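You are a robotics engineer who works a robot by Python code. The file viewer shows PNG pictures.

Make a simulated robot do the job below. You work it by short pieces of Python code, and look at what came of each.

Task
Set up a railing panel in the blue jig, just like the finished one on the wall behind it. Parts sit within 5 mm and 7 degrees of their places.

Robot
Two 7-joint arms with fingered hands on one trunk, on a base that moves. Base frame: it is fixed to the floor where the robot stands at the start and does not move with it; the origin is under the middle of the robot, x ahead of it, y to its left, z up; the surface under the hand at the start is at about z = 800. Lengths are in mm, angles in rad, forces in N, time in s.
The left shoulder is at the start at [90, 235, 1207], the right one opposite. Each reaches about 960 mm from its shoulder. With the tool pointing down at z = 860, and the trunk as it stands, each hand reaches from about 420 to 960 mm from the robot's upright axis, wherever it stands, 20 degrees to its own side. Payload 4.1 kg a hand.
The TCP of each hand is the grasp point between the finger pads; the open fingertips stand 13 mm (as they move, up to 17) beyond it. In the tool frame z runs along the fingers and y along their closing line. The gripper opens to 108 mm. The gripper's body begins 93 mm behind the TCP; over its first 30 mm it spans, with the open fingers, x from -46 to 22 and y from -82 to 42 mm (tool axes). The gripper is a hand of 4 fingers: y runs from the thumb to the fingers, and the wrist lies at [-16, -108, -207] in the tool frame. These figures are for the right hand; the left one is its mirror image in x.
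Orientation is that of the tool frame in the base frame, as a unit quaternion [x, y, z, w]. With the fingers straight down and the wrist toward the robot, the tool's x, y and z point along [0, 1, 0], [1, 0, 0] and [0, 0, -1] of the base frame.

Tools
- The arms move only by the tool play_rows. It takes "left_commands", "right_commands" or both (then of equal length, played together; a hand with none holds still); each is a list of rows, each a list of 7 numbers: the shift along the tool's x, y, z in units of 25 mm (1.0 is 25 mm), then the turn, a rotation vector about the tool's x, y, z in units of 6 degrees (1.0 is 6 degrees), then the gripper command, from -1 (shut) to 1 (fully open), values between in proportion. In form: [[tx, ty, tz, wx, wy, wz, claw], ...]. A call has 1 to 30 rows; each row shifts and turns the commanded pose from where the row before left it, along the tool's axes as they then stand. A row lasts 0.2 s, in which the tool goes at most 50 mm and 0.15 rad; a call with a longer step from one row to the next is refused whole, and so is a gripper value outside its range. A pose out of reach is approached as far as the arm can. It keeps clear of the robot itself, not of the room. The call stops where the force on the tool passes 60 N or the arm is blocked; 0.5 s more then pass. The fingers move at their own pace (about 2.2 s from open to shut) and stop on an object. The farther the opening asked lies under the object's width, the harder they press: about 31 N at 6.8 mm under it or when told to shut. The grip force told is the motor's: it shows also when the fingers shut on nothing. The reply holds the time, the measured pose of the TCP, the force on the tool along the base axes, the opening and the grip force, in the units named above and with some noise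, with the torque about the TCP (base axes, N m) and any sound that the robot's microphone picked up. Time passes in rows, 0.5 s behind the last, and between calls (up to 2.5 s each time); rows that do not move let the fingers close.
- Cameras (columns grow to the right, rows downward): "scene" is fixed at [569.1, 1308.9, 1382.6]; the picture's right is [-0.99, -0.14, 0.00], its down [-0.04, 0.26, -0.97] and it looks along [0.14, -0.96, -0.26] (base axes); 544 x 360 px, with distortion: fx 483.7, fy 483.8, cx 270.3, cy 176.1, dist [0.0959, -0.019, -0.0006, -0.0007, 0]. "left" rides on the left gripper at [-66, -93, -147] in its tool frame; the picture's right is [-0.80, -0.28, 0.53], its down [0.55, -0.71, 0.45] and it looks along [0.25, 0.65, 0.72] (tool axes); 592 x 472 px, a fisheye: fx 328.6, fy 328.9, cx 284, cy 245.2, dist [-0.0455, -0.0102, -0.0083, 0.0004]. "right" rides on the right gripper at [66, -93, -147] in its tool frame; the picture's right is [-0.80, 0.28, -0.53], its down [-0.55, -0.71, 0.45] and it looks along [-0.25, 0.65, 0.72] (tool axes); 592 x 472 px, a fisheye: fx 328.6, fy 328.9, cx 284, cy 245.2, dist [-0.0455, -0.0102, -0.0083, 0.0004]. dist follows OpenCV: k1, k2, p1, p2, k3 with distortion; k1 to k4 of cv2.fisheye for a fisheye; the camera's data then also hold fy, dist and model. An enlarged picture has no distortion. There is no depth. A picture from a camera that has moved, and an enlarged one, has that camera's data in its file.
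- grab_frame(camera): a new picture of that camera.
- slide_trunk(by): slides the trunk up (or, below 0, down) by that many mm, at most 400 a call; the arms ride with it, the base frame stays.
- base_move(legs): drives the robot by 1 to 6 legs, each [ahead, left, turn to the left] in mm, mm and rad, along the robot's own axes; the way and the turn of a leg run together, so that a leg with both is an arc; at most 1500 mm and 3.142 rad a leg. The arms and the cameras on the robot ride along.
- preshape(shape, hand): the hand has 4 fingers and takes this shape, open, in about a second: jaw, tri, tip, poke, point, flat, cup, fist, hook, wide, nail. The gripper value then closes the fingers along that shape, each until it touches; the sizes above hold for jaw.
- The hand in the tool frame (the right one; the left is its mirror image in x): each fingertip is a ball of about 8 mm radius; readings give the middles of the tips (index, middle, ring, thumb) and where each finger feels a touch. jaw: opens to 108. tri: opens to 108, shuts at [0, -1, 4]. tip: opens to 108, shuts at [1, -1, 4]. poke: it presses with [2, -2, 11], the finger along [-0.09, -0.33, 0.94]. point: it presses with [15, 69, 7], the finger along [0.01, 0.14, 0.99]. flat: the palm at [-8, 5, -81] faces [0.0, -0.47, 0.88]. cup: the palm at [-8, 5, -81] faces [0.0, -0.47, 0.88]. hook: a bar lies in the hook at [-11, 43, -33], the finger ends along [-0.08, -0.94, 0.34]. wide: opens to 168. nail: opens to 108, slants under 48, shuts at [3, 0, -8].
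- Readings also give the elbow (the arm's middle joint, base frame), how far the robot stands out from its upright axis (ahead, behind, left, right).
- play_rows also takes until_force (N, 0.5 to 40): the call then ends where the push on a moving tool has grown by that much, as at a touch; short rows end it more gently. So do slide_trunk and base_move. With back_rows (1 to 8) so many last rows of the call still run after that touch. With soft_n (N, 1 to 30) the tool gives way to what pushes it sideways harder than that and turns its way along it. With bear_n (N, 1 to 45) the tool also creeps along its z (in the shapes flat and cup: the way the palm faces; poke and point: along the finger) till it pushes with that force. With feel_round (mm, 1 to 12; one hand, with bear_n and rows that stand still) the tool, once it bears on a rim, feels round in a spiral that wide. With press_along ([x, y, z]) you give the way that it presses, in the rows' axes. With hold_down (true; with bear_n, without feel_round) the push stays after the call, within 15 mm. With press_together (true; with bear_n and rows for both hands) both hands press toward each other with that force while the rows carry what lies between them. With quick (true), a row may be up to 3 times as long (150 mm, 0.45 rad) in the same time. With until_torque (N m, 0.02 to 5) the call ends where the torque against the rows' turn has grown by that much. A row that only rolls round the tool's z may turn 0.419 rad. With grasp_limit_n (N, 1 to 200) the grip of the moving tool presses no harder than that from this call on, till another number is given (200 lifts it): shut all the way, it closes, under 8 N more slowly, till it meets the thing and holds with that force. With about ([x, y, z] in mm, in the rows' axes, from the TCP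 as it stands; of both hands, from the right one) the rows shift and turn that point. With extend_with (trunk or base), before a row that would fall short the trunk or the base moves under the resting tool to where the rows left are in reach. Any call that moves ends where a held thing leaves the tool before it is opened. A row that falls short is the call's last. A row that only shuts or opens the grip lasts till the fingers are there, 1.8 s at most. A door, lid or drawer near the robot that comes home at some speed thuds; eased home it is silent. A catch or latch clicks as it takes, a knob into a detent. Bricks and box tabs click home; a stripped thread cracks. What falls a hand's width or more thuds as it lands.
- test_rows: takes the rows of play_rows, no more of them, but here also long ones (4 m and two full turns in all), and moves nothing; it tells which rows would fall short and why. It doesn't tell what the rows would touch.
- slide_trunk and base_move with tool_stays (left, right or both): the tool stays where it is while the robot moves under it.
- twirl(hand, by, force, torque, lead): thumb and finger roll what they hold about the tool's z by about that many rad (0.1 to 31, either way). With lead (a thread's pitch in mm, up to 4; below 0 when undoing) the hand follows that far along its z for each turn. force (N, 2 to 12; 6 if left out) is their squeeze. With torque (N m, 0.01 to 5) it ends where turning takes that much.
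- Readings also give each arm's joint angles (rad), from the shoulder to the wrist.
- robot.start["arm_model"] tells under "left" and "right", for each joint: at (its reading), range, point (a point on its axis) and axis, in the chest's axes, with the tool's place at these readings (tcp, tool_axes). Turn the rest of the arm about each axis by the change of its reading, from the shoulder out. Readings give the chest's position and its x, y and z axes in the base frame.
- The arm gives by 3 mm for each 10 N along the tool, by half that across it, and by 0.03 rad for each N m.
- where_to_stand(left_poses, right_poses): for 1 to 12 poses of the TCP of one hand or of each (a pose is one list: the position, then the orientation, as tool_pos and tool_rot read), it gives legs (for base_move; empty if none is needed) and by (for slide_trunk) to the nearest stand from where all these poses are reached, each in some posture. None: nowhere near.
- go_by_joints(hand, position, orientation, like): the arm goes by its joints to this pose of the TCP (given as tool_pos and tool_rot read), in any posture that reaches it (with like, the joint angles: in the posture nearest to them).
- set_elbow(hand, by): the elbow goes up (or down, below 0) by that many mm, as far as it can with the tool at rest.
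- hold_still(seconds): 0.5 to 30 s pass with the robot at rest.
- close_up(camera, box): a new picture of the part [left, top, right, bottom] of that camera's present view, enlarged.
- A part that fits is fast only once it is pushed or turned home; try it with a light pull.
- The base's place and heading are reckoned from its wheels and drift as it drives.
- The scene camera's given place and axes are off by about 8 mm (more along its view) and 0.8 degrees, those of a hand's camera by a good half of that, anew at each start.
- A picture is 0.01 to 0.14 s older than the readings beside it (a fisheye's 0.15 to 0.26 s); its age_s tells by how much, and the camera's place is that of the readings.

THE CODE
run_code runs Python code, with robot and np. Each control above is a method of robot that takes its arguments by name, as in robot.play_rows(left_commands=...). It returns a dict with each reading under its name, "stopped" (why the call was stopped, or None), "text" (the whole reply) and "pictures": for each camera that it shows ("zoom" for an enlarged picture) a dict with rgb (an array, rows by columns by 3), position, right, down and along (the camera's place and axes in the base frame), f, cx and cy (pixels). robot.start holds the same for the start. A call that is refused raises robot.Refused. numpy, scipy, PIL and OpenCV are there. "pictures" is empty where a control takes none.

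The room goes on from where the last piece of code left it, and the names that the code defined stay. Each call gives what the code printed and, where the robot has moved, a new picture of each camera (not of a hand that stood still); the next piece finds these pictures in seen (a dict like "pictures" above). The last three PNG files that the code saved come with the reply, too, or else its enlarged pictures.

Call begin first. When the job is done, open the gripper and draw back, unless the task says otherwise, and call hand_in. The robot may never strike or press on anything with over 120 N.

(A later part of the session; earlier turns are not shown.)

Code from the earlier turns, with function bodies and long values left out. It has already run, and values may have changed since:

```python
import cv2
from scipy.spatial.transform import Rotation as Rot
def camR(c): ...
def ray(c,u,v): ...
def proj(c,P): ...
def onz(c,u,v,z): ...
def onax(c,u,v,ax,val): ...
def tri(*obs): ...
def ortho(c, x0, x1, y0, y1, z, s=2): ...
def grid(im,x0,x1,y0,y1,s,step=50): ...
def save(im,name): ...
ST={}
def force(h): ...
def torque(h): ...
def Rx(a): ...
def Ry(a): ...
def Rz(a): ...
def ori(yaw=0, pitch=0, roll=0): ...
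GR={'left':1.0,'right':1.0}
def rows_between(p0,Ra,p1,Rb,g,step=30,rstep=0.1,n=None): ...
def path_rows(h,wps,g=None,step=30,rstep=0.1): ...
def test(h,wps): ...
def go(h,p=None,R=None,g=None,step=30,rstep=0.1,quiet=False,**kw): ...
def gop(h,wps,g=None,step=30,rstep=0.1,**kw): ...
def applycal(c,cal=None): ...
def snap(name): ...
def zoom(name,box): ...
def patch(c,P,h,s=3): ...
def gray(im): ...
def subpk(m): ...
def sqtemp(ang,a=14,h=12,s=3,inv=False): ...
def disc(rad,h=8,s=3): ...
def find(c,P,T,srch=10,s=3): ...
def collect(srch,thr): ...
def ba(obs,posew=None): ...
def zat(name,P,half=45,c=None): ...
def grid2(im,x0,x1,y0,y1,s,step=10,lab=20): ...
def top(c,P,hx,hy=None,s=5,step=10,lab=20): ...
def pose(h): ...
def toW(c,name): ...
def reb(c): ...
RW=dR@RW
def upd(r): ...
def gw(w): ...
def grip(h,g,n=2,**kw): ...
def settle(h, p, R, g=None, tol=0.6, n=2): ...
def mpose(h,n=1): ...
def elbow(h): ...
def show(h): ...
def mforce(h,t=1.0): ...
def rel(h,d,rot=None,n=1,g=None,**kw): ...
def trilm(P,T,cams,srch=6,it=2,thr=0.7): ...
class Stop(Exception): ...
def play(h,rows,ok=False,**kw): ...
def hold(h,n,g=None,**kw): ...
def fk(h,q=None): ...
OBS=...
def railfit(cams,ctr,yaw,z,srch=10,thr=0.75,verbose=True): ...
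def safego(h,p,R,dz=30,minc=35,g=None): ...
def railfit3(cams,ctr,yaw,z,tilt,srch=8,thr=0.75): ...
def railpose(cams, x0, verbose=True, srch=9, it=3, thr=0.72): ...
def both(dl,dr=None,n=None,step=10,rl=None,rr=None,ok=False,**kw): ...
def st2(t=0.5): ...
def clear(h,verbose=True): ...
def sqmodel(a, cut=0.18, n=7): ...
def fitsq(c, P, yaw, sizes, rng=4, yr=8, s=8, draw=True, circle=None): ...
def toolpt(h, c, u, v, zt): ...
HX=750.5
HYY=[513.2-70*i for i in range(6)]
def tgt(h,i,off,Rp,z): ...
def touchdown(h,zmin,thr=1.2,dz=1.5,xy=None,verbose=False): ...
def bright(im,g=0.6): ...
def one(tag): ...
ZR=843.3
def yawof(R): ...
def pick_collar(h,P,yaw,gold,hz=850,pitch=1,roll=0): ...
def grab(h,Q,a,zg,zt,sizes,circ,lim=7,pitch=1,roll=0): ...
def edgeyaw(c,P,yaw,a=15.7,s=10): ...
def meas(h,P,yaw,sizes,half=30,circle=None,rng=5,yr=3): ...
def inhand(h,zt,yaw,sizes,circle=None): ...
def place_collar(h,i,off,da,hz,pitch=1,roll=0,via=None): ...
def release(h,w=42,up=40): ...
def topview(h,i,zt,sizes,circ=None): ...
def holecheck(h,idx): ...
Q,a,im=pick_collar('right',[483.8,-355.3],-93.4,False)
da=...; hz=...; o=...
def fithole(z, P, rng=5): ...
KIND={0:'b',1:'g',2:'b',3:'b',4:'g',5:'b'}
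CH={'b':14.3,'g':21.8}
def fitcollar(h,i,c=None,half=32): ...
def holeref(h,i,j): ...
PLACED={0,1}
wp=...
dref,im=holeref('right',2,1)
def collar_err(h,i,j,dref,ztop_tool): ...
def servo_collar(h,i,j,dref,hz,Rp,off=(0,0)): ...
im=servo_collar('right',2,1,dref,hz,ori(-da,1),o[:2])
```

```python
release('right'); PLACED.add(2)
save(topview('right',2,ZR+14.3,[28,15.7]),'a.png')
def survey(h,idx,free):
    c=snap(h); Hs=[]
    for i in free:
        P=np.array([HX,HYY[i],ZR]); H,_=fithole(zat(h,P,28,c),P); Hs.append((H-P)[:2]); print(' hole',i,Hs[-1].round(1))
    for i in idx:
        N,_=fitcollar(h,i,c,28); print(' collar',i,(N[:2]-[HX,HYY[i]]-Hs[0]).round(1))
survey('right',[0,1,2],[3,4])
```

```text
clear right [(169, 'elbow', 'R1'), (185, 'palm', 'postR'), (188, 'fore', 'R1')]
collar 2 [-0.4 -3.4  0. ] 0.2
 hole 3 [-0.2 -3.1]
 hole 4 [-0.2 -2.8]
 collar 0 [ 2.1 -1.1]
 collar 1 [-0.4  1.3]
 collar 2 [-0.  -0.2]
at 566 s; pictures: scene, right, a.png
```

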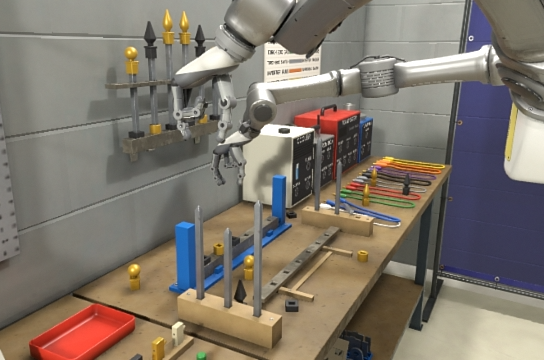

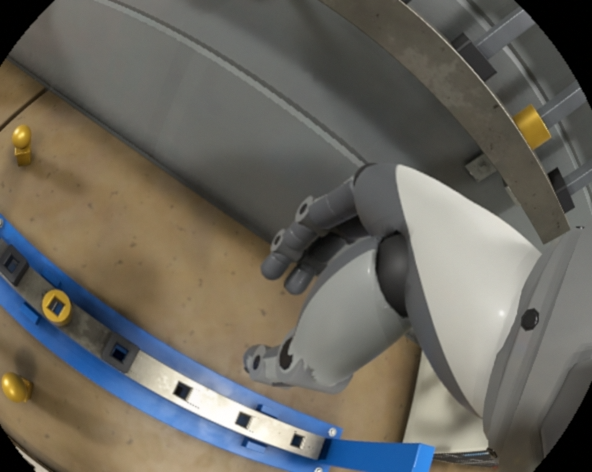

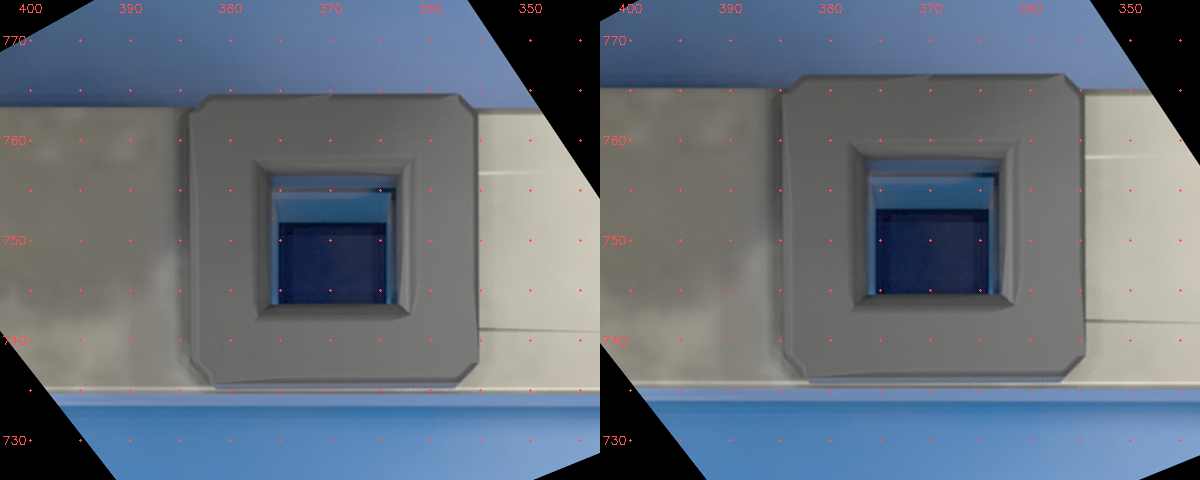

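```python
go('right',[720,200,1150],ori(0),step=25,quiet=True)
upd(robot.preshape(shape='tip',hand='right')); GR['right']=1
grip('right',gw(12)); grip('right',gw(34))
go('right',[680,-20,1170],ori(0),step=20,quiet=True); upd(robot.hold_still(seconds=0.5))
c1=snap('right'); za=zat('right',[649,12,1085],35,c1)
go('right',[649,12,1120],ori(0),step=10); upd(robot.hold_still(seconds=0.5))
c2=snap('right'); zb=zat('right',[649,12,1085],40,c2)
print(c1['position'],c2['position'])
save(bright(np.hstack([top(za,[649,12,1092],24,24,10,5,10),top(zb,[649,12,1092],24,24,10,5,10)])),'a.png')
```

```text
right: p=[ 721.6  201.8 1151. ] ypr=0.4,-0.3,-0.1 F=[-0.4 -0.6  0.2] T=[-0.01 -0.01  0.  ] w=13.1 gf=0.0 elb=[ 405.  -77. 1388.] stop=None
   tips [[1.4, 13.6, 4.3], [-8.9, -3.8, -51.1], [-28.0, -6.9, -60.5], [-0.3, -14.8, 3.4]] {}
right: p=[ 721.6  201.8 1151. ] ypr=0.4,-0.3,-0.1 F=[-0.5 -0.1 -0.5] T=[-0.    0.03 -0.02] w=33.7 gf=0.1 elb=[ 405.  -77. 1388.] stop=None
   tips [[0.4, 24.9, 3.8], [-8.7, -4.3, -50.1], [-27.0, -6.9, -58.6], [-2.5, -26.0, 3.2]] {}
right: p=[ 652.3   10.3 1119.3] ypr=-0.0,0.3,0.1 F=[ 0.1 -0.3  0.1] T=[-0.01  0.04  0.01] w=33.7 gf=0.1 elb=[ 281. -213. 1383.] stop=None
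[ 585.84   42.69 1321.92] [ 560.1    72.95 1271.23]
at 579 s; pictures: scene, right, a.png
```

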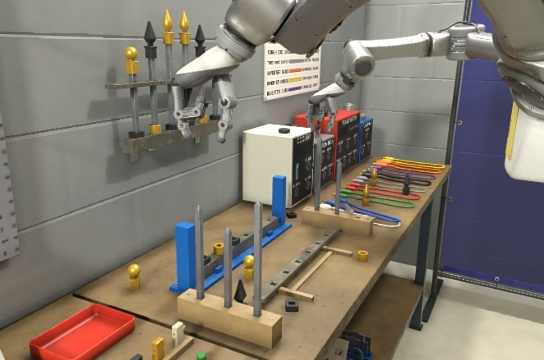

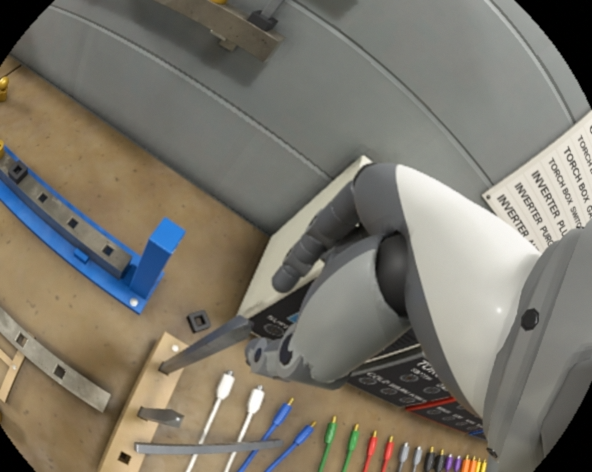

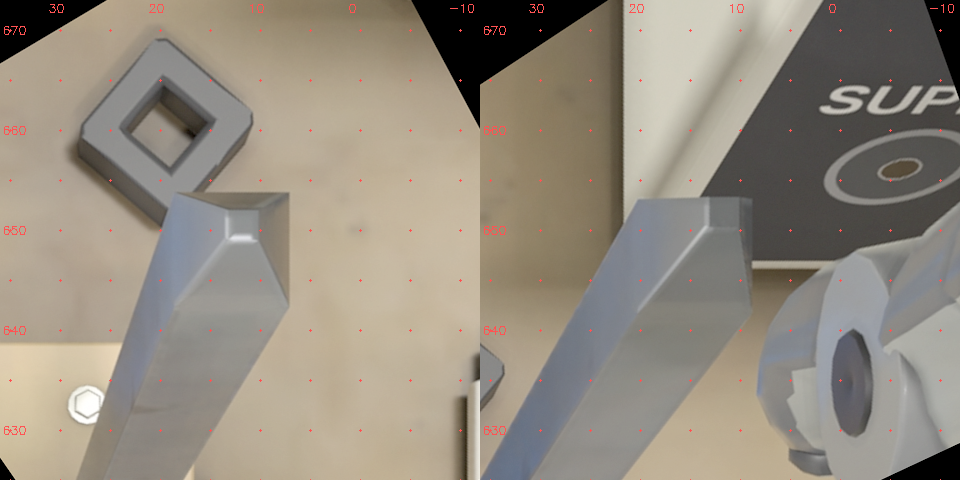

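```python
Pg=np.array([651.3,11.2,1065.])
go('right',Pg,ori(0),step=10,quiet=True); settle('right',Pg,ori(0),n=2,tol=0.9); show('right')
hold('right',8,-1,grasp_limit_n=14); show('right'); print(ST.get('right_touch'),ST['right_fingertips'])
ZG=pose('right')[0][2]
rel('right',[0,0,22],n=5)
for i in range(4):
    F=mforce('right',3); print(pose('right')[0].round(1),F.round(1),ST['right_width'],ST.get('right_touch'))
    if i in(0,3): zs=zat('scene',[650,12,1085],22)
zz=zoom('right',[210,250,330,370]); save(bright(zz['rgb']),'c.png')
```

```text
right: p=[ 650.8   11.3 1063.3] ypr=-0.1,-0.0,0.2 F=[ 0.5  0.5 -0.2] T=[-0.03 -0.02  0.02] w=33.7 gf=0.1 elb=[ 292. -208. 1368.] stop=None
right: p=[ 651.1   11.4 1063. ] ypr=-0.1,0.1,0.1 F=[ 0.3 -0.5 -0.3] T=[-0.02 -0.02  0.  ] w=8.9 gf=13.6 elb=[ 290. -208. 1365.] stop=None
[[1.3, 5.1, 3.1], None, None, [0.5, -7.4, 3.5]] [[1.0, 9.7, 3.5], [-8.2, -1.6, -63.4], [-27.4, -5.2, -70.5], [-0.4, -13.2, 3.8]]
[ 650.7   11.7 1087.3] [ 0.  -0.1 -3. ] 8.9 [[1.2, 4.9, 4.1], None, None, [0.4, -6.5, 3.0]]
[ 650.7   11.7 1087.3] [ 0.1 -0.  -3. ] 8.9 [[1.1, 4.7, 4.1], None, None, [0.4, -7.4, 3.0]]
[ 650.7   11.7 1087.3] [ 0.2 -0.  -3.3] 8.9 [[0.9, 5.2, 3.0], None, None, [-0.1, -7.1, 3.3]]
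[ 650.7   11.7 1087.3] [ 0.2  0.1 -2.9] 8.9 [[1.0, 4.8, 3.8], None, None, [0.0, -7.4, 3.0]]
at 599 s; pictures: scene, right, c.png
```

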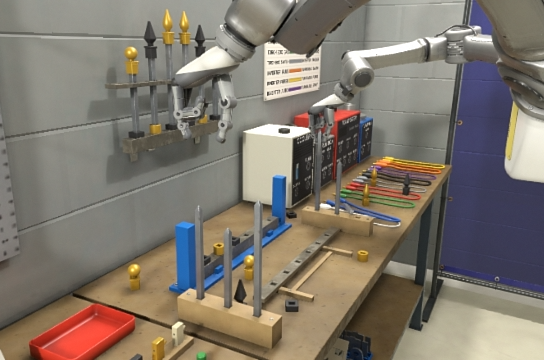

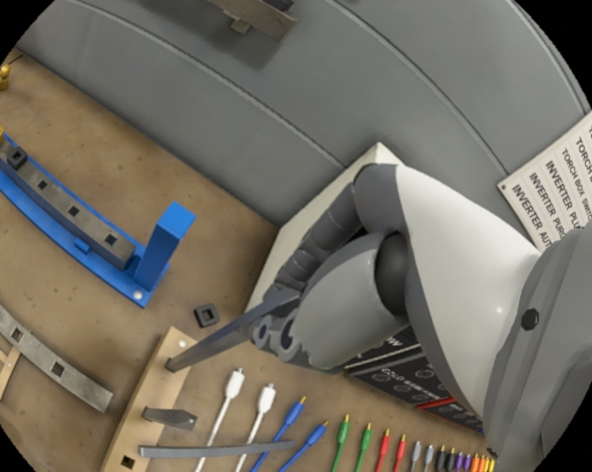

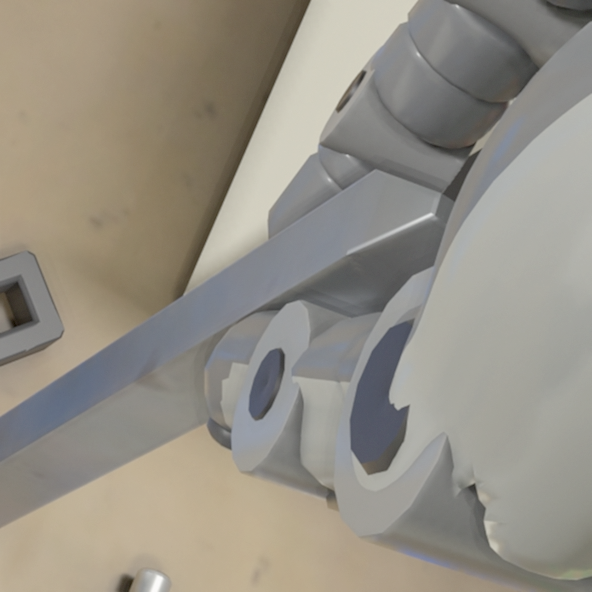

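```python
def smooth(h,p1,R1=None,T=3.0,g=None,**kw):
    p,R=pose(h); p1=np.array(p1,float); R1=R if R1 is None else R1; n=int(min(30,max(2,round(T/0.2))))
    t=np.arange(n+1)/n; s=10*t**3-15*t**4+6*t**5; w=Rot.from_matrix(R.T@R1).as_rotvec(); rows=[]
    for i in range(n):
        Rc=R@Rot.from_rotvec(w*s[i]).as_matrix(); ds=s[i+1]-s[i]
        rows.append([float(v) for v in(*(Rc.T@((p1-p)*ds)/25),*(w*ds/np.radians(6)),GR[h] if g is None else g)])
    return play(h,rows,**kw)
p,R=pose('right'); z=toW(robot.close_up(camera='right',box=[210,250,330,370])['pictures']['zoom'],'right')
o,d=ray(z,350,250); o=R.T@(o-p); d=R.T@d; print('front-left edge at taper',o+d*(-7.2-o[1])/d[1])
smooth('right',[651,11.5,1120],ori(0),T=2)
for i in range(3):
    F=mforce('right',1.5); print(pose('right')[0].round(1),F.round(1),ST['right_width'],ST.get('right_touch'))
cs=snap('scene'); zs=zat('scene',[650,12,870],22,cs); c=snap('right'); z=zat('right',[650,12,860],20,c)
save(np.hstack([cv2.resize(zs['rgb'],(895,592)),z['rgb']]),'a.png')
```

```text
front-left edge at taper [  6.62  -7.2  -20.27]
[ 650.9   11.3 1120. ] [ 0.   0.  -3.2] 9.0 [[1.0, 4.7, 4.4], None, None, [0.1, -6.7, 3.3]]
[ 650.9   11.3 1120. ] [-0.  -0.2 -3.1] 9.0 [[0.4, 4.7, 4.2], None, None, [-0.1, -6.9, 3.2]]
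[ 650.9   11.3 1120. ] [-0.   0.1 -3.3] 9.0 [[0.3, 5.5, 3.7], None, None, [0.5, -6.5, 2.7]]
at 606 s; pictures: scene, right, a.png
```

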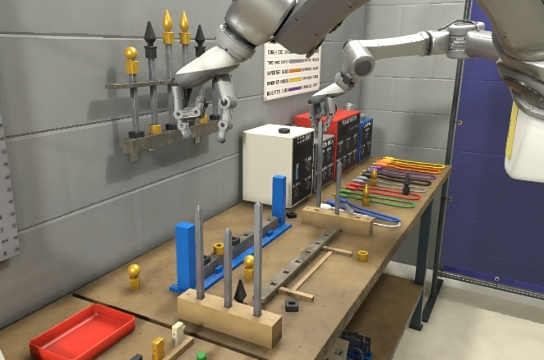

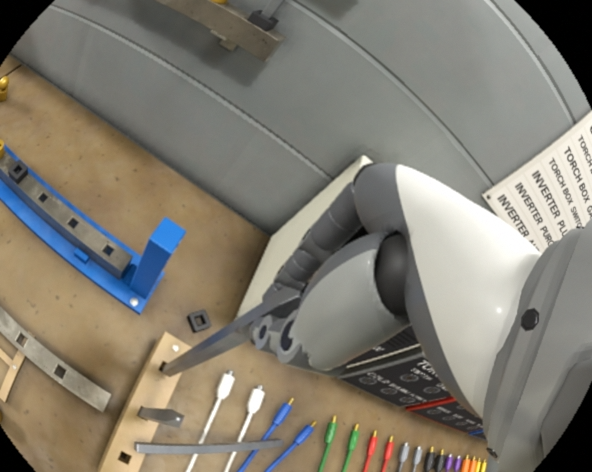

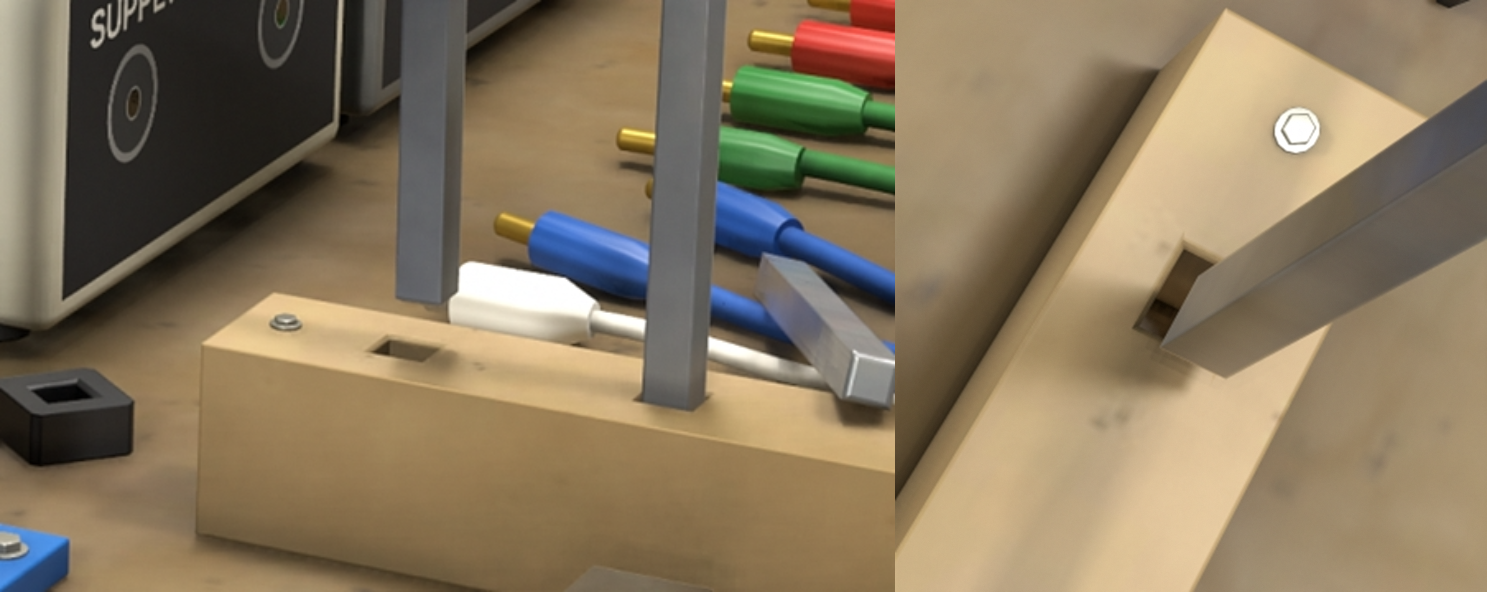

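```python
def fitfoot(z,F0,ptop,yaw0=0,rng=12,yr=8,w=12.0):
    # foot centre (x,y) at height F0[2], and yaw, from the edges that the camera z sees
    im=z['rgb']; f=cv2.GaussianBlur(np.log(im.astype(np.float32)+12),(0,0),1.5)
    gx=cv2.Sobel(f,cv2.CV_32F,1,0); gy=cv2.Sobel(f,cv2.CV_32F,0,1); F0=np.array(F0,float)
    def model(F,yaw):
        up=np.array(ptop)-F; up/=np.linalg.norm(up); Rm=Rz(yaw)
        cs=[F+Rm@np.array([a,b,0])*w/2 for a,b in((1,1),(-1,1),(-1,-1),(1,-1))]; ns=[Rm@np.array(n_,float) for n_ in((0,1,0),(-1,0,0),(0,-1,0),(1,0,0))]
        vis=[(z['position']-cs[k])@ns[k]>0 for k in range(4)]; A=[];B=[];Wt=[]
        for k in range(4):
            if vis[k]:
                for t in np.linspace(0.12,0.88,10): a=cs[k]+(cs[(k+1)%4]-cs[k])*t+up*0.4; A.append(a); B.append(a+(cs[(k+1)%4]-cs[k])*0.05); Wt.append(1.6)
            if vis[k] or vis[k-1]:
                for t in np.linspace(2,45,14): A.append(cs[k]+up*t); B.append(cs[k]+up*(t+1)); Wt.append(0.4 if vis[k] and vis[k-1] else 1)
        a=proj(z,A); b=proj(z,B); n=(b-a)[:,::-1]*[1,-1]; n/=np.linalg.norm(n,axis=1)[:,None]; return a,n,np.array(Wt)
    def search(F,yaws,g):
        best=(-1,); DX,DY=[v.ravel() for v in np.meshgrid(g,g)]
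        for yw_ in yaws:
            a,n,Wt=model(F,yw_); ax=model(F+[1,0,0],yw_)[0]; ay=model(F+[0,1,0],yw_)[0]
            if ax.shape!=a.shape or ay.shape!=a.shape: continue
            u=a[None]+DX[:,None,None]*(ax-a)[None]+DY[:,None,None]*(ay-a)[None]
            j=np.clip(np.round(u[...,0]).astype(int),0,im.shape[1]-1); i=np.clip(np.round(u[...,1]).astype(int),0,im.shape[0]-1)
            gg=gx[i,j]*n[None,:,0,None]+gy[i,j]*n[None,:,1,None]; gt=-gx[i,j]*n[None,:,1,None]+gy[i,j]*n[None,:,0,None]
            sc=(np.sqrt(np.clip(np.linalg.norm(gg,axis=2)-0.5*np.linalg.norm(gt,axis=2),0,0.8))*Wt).sum(1)/Wt.sum(); k=sc.argmax()
            if sc[k]>best[0]: best=(sc[k],F+[DX[k],DY[k],0],yw_)
        return best
    b=search(F0,np.arange(yaw0-yr,yaw0+yr+.1,4),np.arange(-rng,rng+.01,0.3)); b=search(b[1],np.arange(b[2]-4,b[2]+4.1,0.7),np.arange(-1,1.01,0.1))
    out=bright(im).copy()
    for q in model(b[1],b[2])[0]: cv2.circle(out,(int(round(q[0])),int(round(q[1]))),1,(255,0,0),-1)
    return b[1],b[2],b[0],out
LP=250.5; del OBS['R1']
smooth('right',[651,11.5,1150],ori(0),T=1.4)
smooth('right',[670,250,1150],ori(0),T=5)
smooth('right',[750.5,373,1135],ori(0),T=4)
ims=[]
for i in range(8):
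    upd(robot.hold_still(seconds=0.5 if i%2 else 1.3)); p,R=pose('right'); c=snap('right'); F0=p-[0,0,LP]; z=zat('right',F0,24,c)
    Fp,a,sc,im=fitfoot(z,F0,p); print(ST['time_s'],(Fp-F0).round(1),round(a,1),round(sc,2)); ims.append(cv2.resize(im,(400,400)))
show('right'); print(ST.get('right_touch'))
save(np.vstack([np.hstack(ims[:4]),np.hstack(ims[4:])]),'a.png')
```

```text
620.4 [-6.7 -1.7  0. ] 0.9 0.75
620.9 [-7.5 -1.   0. ] 1.6 0.66
622.2 [-7.3 -1.2  0. ] 1.6 0.69
622.7 [-7.3 -1.1  0. ] 0.9 0.68
624.0 [-7.1 -1.1  0. ] 0.9 0.72
624.5 [-7.  -1.3  0. ] 0.9 0.72
625.8 [-7.1 -1.1  0. ] 1.6 0.72
626.4 [-7.  -1.3  0. ] 0.9 0.72
right: p=[ 752.   373.7 1133.8] ypr=-0.3,-0.0,0.0 F=[-0.1  0.4 -2.6] T=[ 0.02 -0.02  0.05] w=9.3 gf=14.2 elb=[ 452.   82. 1370.] stop=None
[[1.3, 4.2, 4.2], None, None, [-0.2, -7.1, 2.8]]
at 626 s; pictures: scene, right, a.png
```

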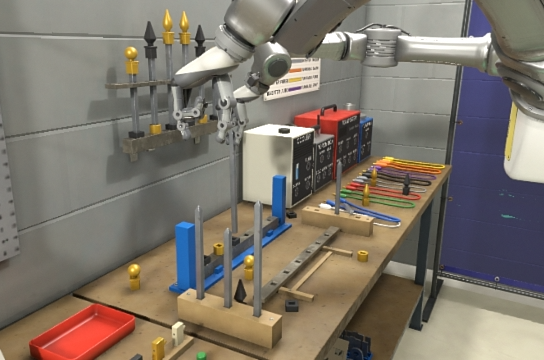

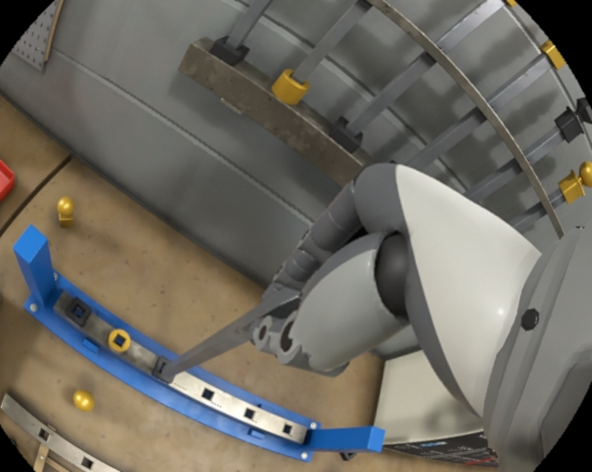

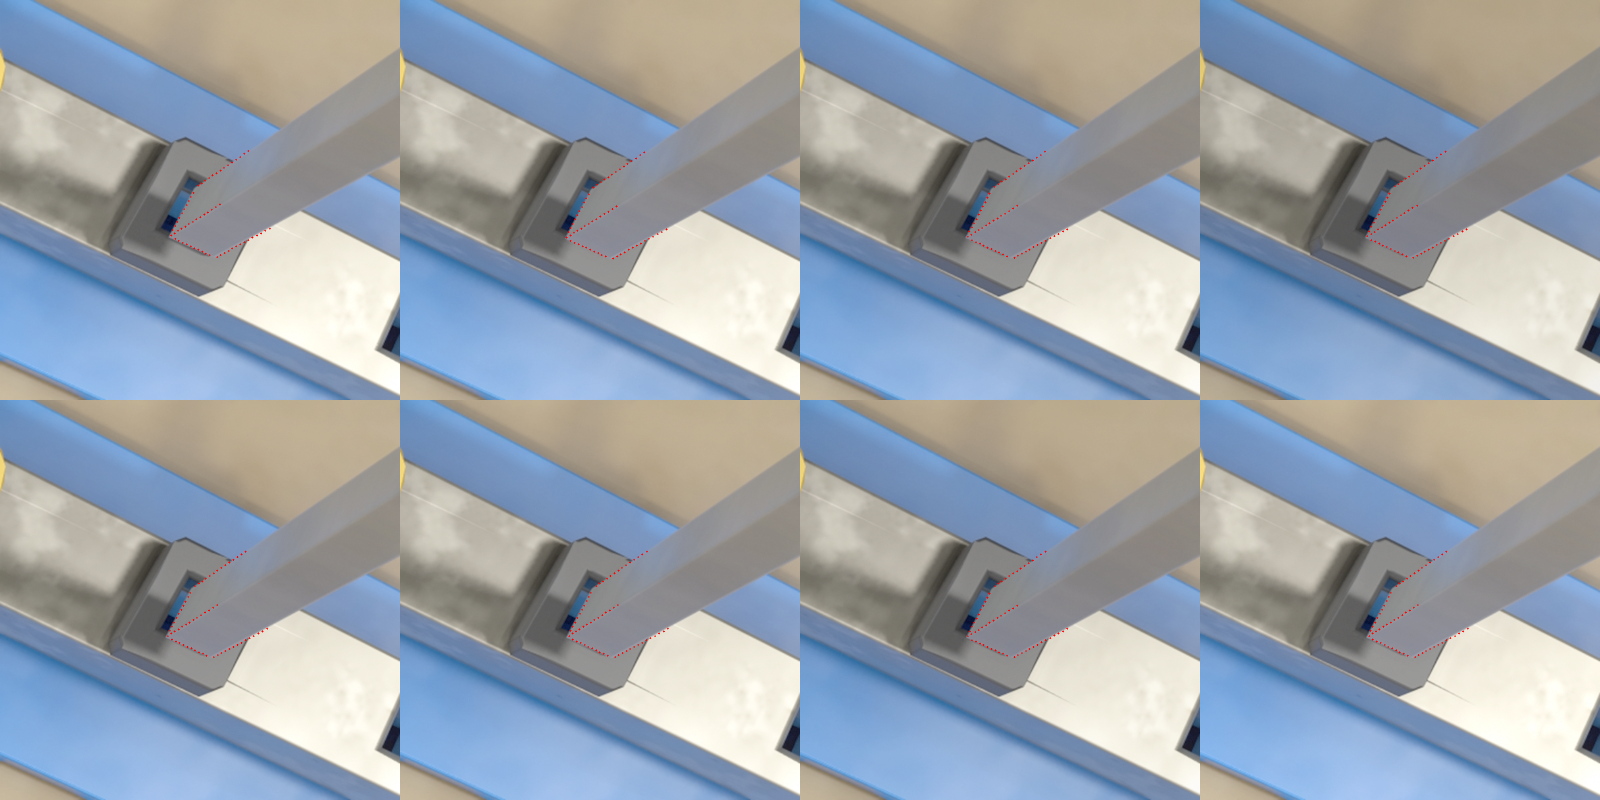

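```python
def footerr(h,i,L,wait=1.0,rng=12):
    upd(robot.hold_still(seconds=wait)); p,R=pose(h); c=snap(h); F0=p-[0,0,L]
    Pc=np.array([HX,HYY[i],ZR+CH[KIND[i]]]); z=zat(h,(F0+Pc)/2 if F0[2]-Pc[2]<40 else F0,26,c)
    Fp,a,sc,im=fitfoot(z,F0,p,rng=rng)
    C,ac,_=fitsq(z,Pc,0,[28,15.7] if KIND[i]=='b' else [15.7],rng=6,yr=3,circle=None if KIND[i]=='b' else 28.6)
    M=np.vstack([sqmodel(15.7,0,6)[0],sqmodel(28,0,8)[0] if KIND[i]=='b' else 14.3*np.stack([np.cos(np.arange(24)*np.pi/12),np.sin(np.arange(24)*np.pi/12)],1)])
    for q in proj(z,np.c_[M@Rz(ac)[:2,:2].T+C[:2],np.full(len(M),C[2])]): cv2.circle(im,(int(round(q[0])),int(round(q[1]))),1,(0,255,0),-1)
    e=(Fp-C)[:2]; print('  foot err',e.round(1),'hang',(Fp-F0)[:2].round(1),'yaw',round(a,1),'sc',round(sc,2),'gap',round(F0[2]-Pc[2],1),'collar',(C-Pc)[:2].round(1),'Fz',ST[h+'_mean force'][2])
    return e,(Fp-F0)[:2],a,F0[2]-Pc[2],im
p,R=pose('right')
smooth('right',[751.5,373.5,1120],ori(-1,1.8,0.3),T=2)
e,hg,a,gap,im=footerr('right',2,LP); ims=[im]
for k in range(4):
    if np.abs(e).max()<0.7 and gap<5: break
    rel('right',[*(-e*0.8),np.clip(3-gap,-6,2)],n=3); e,hg,a,gap,im=footerr('right',2,LP)
ims.append(im); save(np.hstack(ims),'a.png')
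zs=zat('scene',[750,373,860],22)
```

```text
foot err [-1.2  1.2] hang [-0.6 -1.6] yaw 2.8 sc 0.71 gap 11.2 collar [ 1.2 -2.4] Fz -3.01
  foot err [-1.5  2.1] hang [-4.  -0.2] yaw -5.7 sc 0.72 gap 4.5 collar [-0.1 -2.1] Fz -3.0
  foot err [-2.4  1.9] hang [-5.5  1.3] yaw -7.8 sc 0.71 gap 3.8 collar [ 0.8 -1.6] Fz -3.04
  foot err [-0.8  0.6] hang [-4.3  1.3] yaw 4.2 sc 0.7 gap 3.8 collar [ 1.8 -2.1] Fz -2.91
  foot err [-2.5  1.6] hang [-10.    4.6] yaw 1.6 sc 0.71 gap 2.7 collar [-0.4 -1.5] Fz -2.92
at 638 s; pictures: scene, right, a.png
```

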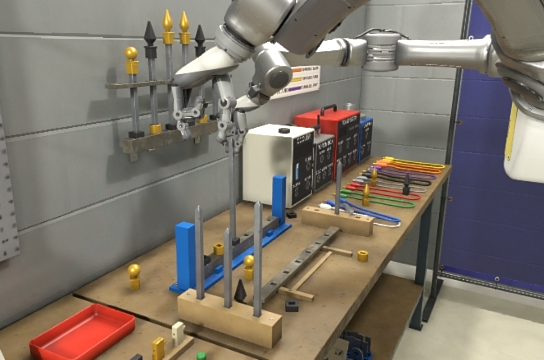

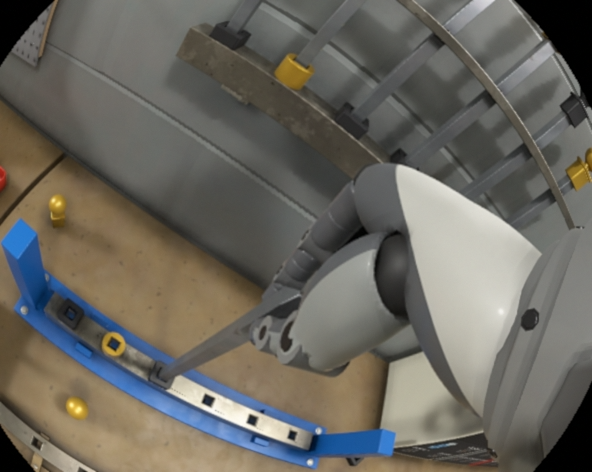

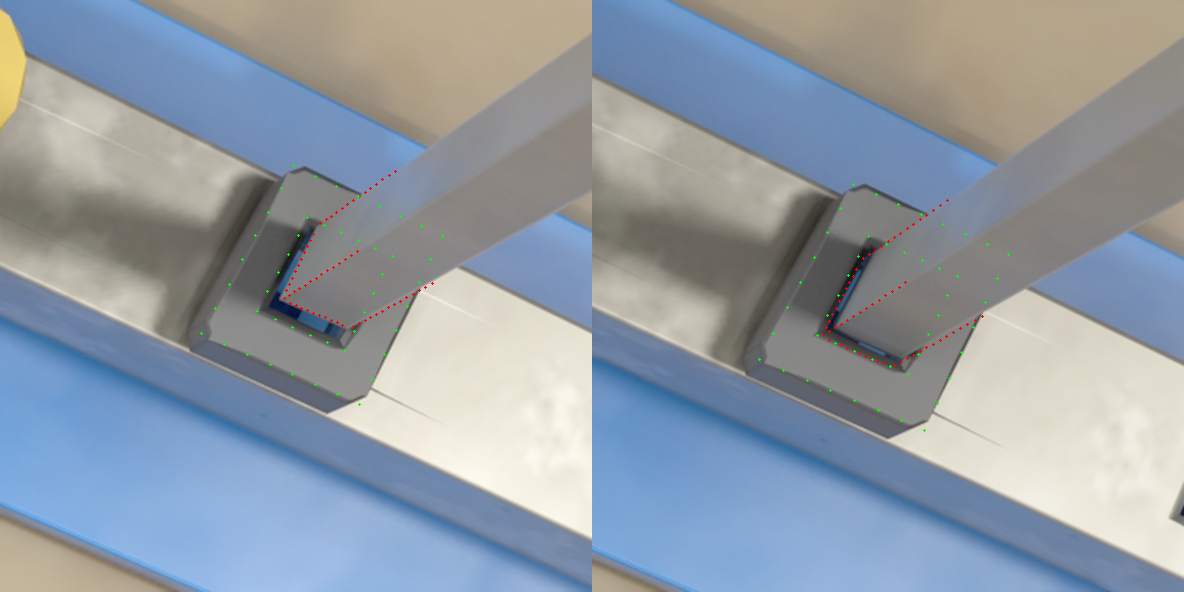

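```python
show('right')
save(zs['rgb'],'a.png')
p,R=pose('right'); rel('right',[-7.5,3.2,0],n=4); show('right')
e,hg,a,gap,im=footerr('right',2,LP+3); save(im,'b.png')
zs=zat('scene',[750,373,860],22); save(zs['rgb'],'c.png')
```

```text
right: p=[ 757.6  368.7 1110.8] ypr=-0.6,1.8,0.3 F=[ 0.   0.  -2.3] T=[-0.02 -0.02 -0.04] w=9.3 gf=14.0 elb=[ 456.   75. 1357.] stop=None
right: p=[ 747.9  371.6 1112. ] ypr=-0.6,1.8,0.2 F=[-0.3  0.2 -3.4] T=[-0.   -0.02  0.02] w=9.3 gf=13.7 elb=[ 454.   73. 1361.] stop=None
  foot err [-1.   0.8] hang [2.2 1.3] yaw 4.2 sc 0.73 gap 0.8 collar [ 0.8 -0.9] Fz -3.12
at 641 s; pictures: scene, right, a.png, b.png, c.png
```

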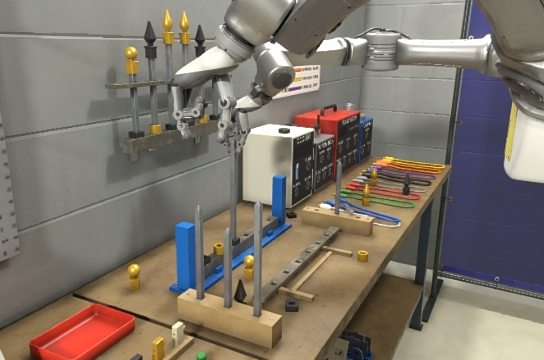

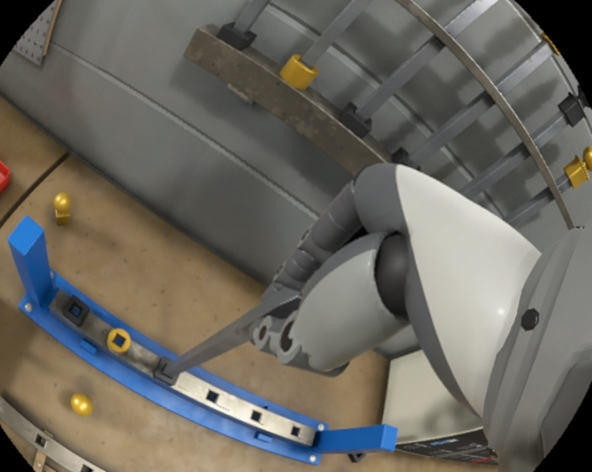

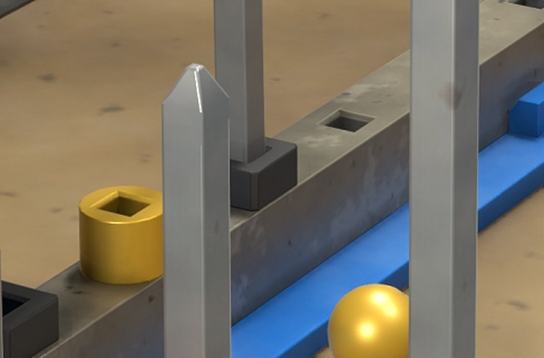

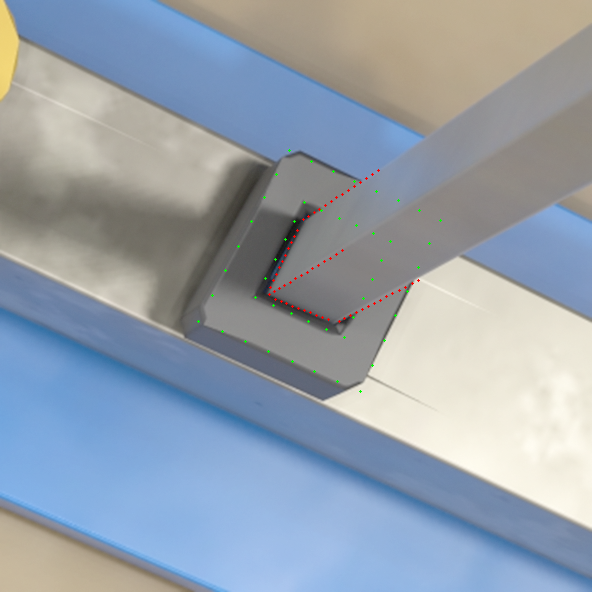

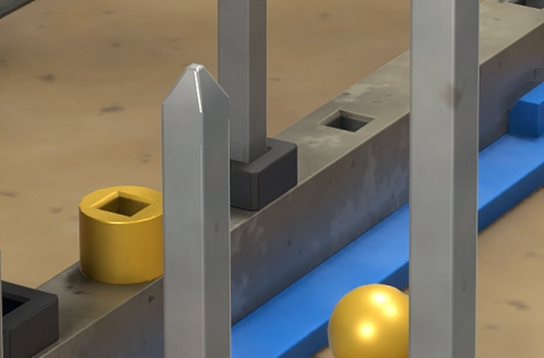

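```python
def sink(h,xy,zmin,dz=3,thr=0.5):
    while pose(h)[0][2]>zmin:
        p=pose(h)[0]; d=np.array([*np.clip((np.array(xy)-p[:2])*0.4,-1,1),-dz]); rel(h,d); F=mforce(h,0.5)
        print('  ',pose(h)[0].round(1),F.round(1))
        if F[2]>thr: return True
    return False
sink('right',[751.5,372.5],1055)
print(ST.get('right_touch'))
zs=zat('scene',[750,373,860],22)
```

```text
[ 749.7  373.4 1107.8] [ 0.5 -0.  -3.1]
   [ 750.8  372.3 1104.7] [ 0.   0.3 -3.2]
   [ 751.5  373.1 1101.8] [-0.  -0.3 -3.4]
   [ 751.5  371.5 1097.4] [ 0.2 -0.1 -2.9]
   [ 750.8  372.7 1095.3] [-0.2  0.4 -2.6]
   [ 751.5  372.8 1092.6] [ 0.2  0.3 -3.6]
   [ 751.8  372.9 1090.2] [ 0.1 -0.5 -3.1]
   [ 751.3  373.6 1086.6] [-0.1  0.  -3.1]
   [ 752.3  373.4 1083.5] [-0.1  0.2 -3. ]
   [ 751.5  371.1 1081.6] [ 0.1 -0.1 -3. ]
   [ 751.2  371.3 1077.2] [-0.  -0.  -2.9]
   [ 751.7  371.6 1074.1] [ 0.4 -0.5 -3. ]
   [ 749.8  374.2 1072.2] [ 0.4 -0.2 -3.1]
   [ 749.8  371.4 1068.8] [ 0.2  0.2 -3.2]
   [ 752.4  372.6 1066.3] [-0.4  0.3  0.1]
   [ 752.9  372.9 1065.8] [-0.2  0.1  4. ]
[[1.0, 4.8, 3.9], None, None, [1.3, -7.4, 3.4]]
at 660 s; pictures: scene, right, 991_zoom.png
```

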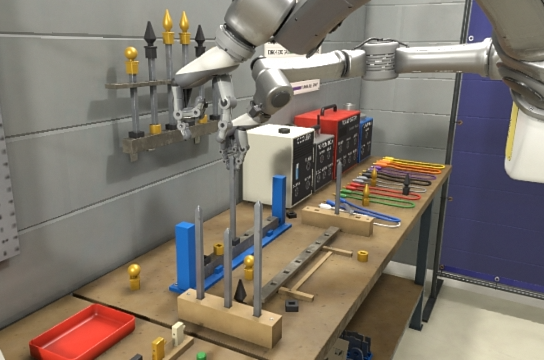

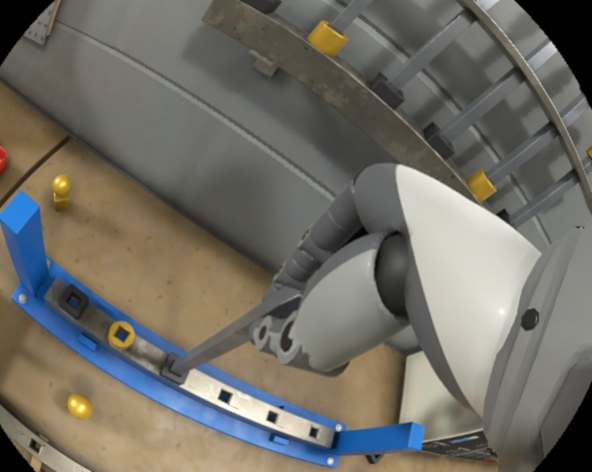

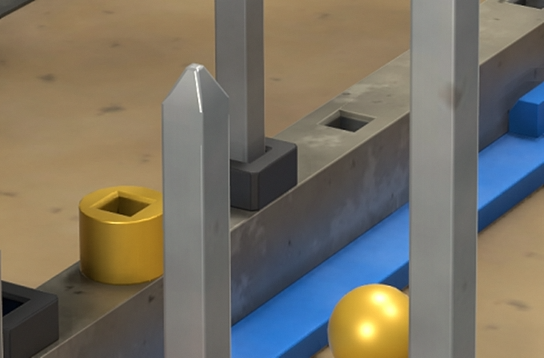

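```python
rel('right',[-1,0,1.5]); print(mforce('right',0.5))
hold('right',4,gw(36),ok=True); rel('right',[0,0,70],n=6)
OBS['P2']=(750.5,373,1098,8)
go('right',[800,310,1160],ori(0,-5),step=15); upd(robot.hold_still(seconds=1))
c=snap('right'); z=zat('right',[750.5,373,1098],25,c); z2=zat('right',[750.5,373,858],22,c); print(c['position'])
save(bright(np.hstack([top(z,[750.5,373,1098],24,24,10,5,10),top(z2,[750.5,373,857.6],24,24,10,5,10)])),'a.png')
survey('right',[0,1,2],[3,4])
```

```text
[ 0.07 -0.08  2.47]
right: p=[ 802.2  310.8 1159.4] ypr=0.1,-5.1,-0.2 F=[ 0.3 -0.8  0. ] T=[ 0.01  0.03 -0.03] w=38.6 gf=0.0 elb=[ 454.   75. 1378.] stop=None
[ 726.22  372.33 1318.8 ]
 hole 3 [ 1.5 -1.5]
 hole 4 [ 1.5 -1.1]
 collar 0 [ 1.8 -0.9]
 collar 1 [-0.4  1.8]
 collar 2 [-0.1 -0.3]
at 668 s; pictures: scene, right, a.png
```

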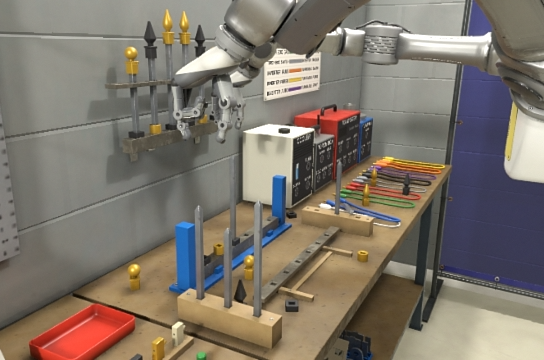

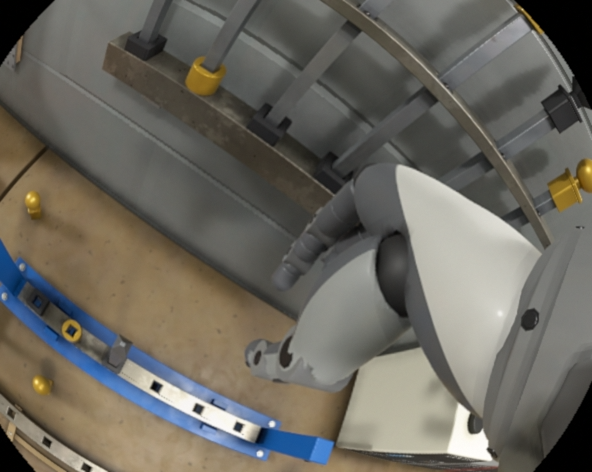

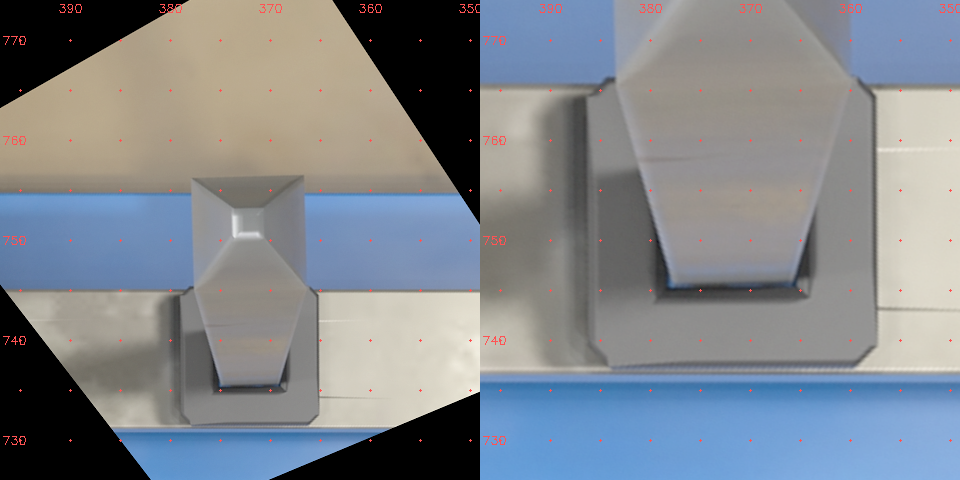

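```python
go('right',[720,150,1150],ori(0),step=25,quiet=True)
upd(robot.preshape(shape='tri',hand='right')); GR['right']=1
go('right',[730,-40,1130],ori(0,-10),step=20,g=gw(44)); upd(robot.hold_still(seconds=0.5))
Q3,a3,im,z=meas('right',np.array([749,-8,814.]),-42,[28,15.7],25,rng=6,yr=6); print(Q3,a3); save(bright(im),'a.png')
c=snap('right'); print(ST['right_joint angles'])
print(test('right',[([700,-30,1100],ori(a3+90,1)),([*Q3[:2],900],ori(a3+90,1)),([*Q3[:2],815],ori(a3+90,1))]))
save(grid(ortho(c,600,900,-150,150,800,2.5),600,900,-150,150,2.5),'b.png')
```

```text
right: p=[ 731.2  -36.9 1126.9] ypr=0.0,-9.8,0.2 F=[-0.3  0.3 -0.7] T=[ 0.01 -0.01  0.01] w=44.5 gf=0.1 elb=[ 341. -163. 1360.] stop=None
[753.35  -8.9  814.  ] -40.9
[1.281, 1.119, -1.175, 1.105, -1.656, 1.107, -2.873]
right hand would fall short: row 1, 2, 3, 4, 5, 6, 7 (row 1: joint 7 at its end (1 is at the shoulder); short by 8.0 mm and 0.175 rad; the last pose is in reach with the trunk moved by -50.0 mm; with extend_with the robot looks for a place from which the rows are in reach)
right fingertips at the last pose, as now bent (base frame): [[728.0, -248.0, 813.0], [737.0, -264.0, 813.0], [712.0, -298.0, 877.0], [681.0, -287.0, 813.0]]
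at 675 s; pictures: scene, right, a.png, b.png
```

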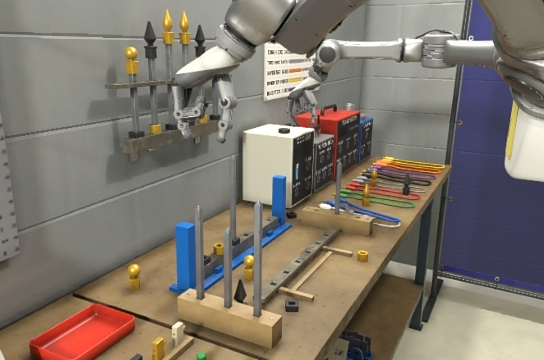

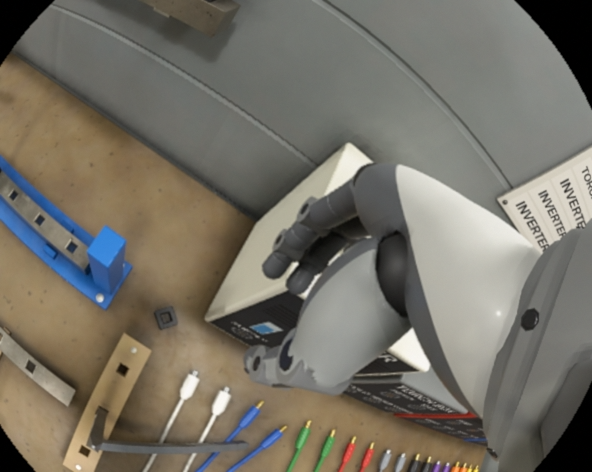

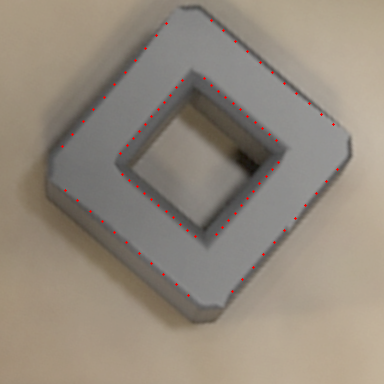

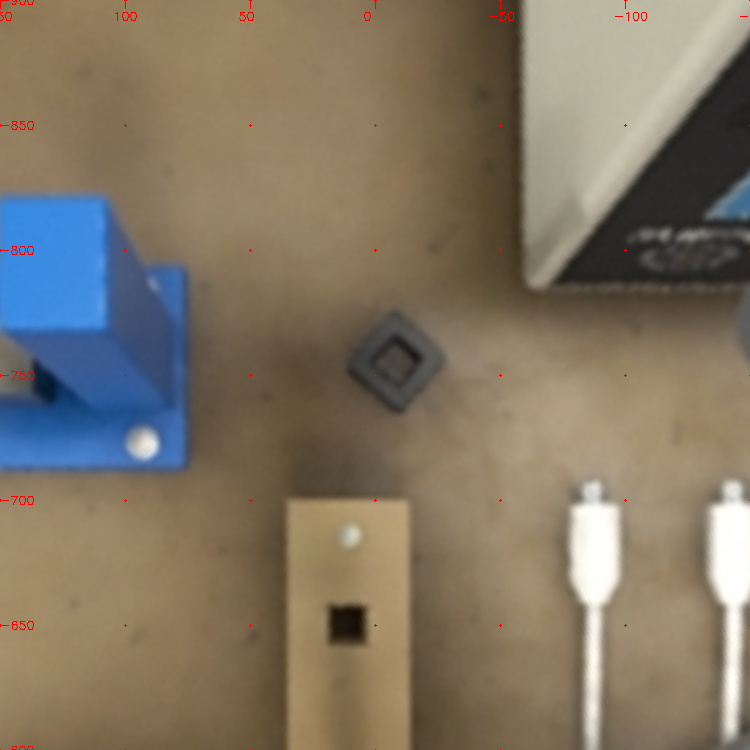

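```python
go('right',[620,-20,1300],ori(0),step=25)
q=np.array(ST['right_joint angles']); like=q.copy(); like[4]+=np.pi; like[5]*=-1; like[6]+=np.pi; print(q,like)
r=upd(robot.go_by_joints(hand='right',position=ST['right_tool_pos'],orientation=ST['right_tool_rot'],like=[float(v) for v in like]))
show('right'); print(ST['right_joint angles'])
print(test('right',[([700,-30,1100],ori(49,1,-10)),([*Q3[:2],900],ori(49,1,-10)),([*Q3[:2],815],ori(49,1,-10))]))
```

```text
right: p=[ 620.7  -22.9 1302.6] ypr=-0.3,0.1,-0.5 F=[ 0.1 -0.1  0.8] T=[-0.01  0.01 -0.01] w=44.5 gf=0.0 elb=[ 243. -222. 1445.] stop=None
[ 1.43  1.47 -1.05  1.63 -1.66  1.25 -2.61] [ 1.43  1.47 -1.05  1.63  1.49 -1.25  0.53]
right: p=[ 620.9  -22.6 1302.8] ypr=-0.4,0.1,-0.5 F=[-0.2 -0.4  0.6] T=[ 0.03  0.01 -0.01] w=44.5 gf=0.1 elb=[ 248. -229. 1390.] stop=None
[1.161, 1.407, -0.738, 2.026, 1.297, -1.426, 0.892]
every row is in reach
right fingertips at the last pose, as now bent (base frame): [[729.0, -245.0, 810.0], [738.0, -261.0, 813.0], [707.0, -286.0, 878.0], [682.0, -284.0, 811.0]]
at 682 s; pictures: scene, right
```

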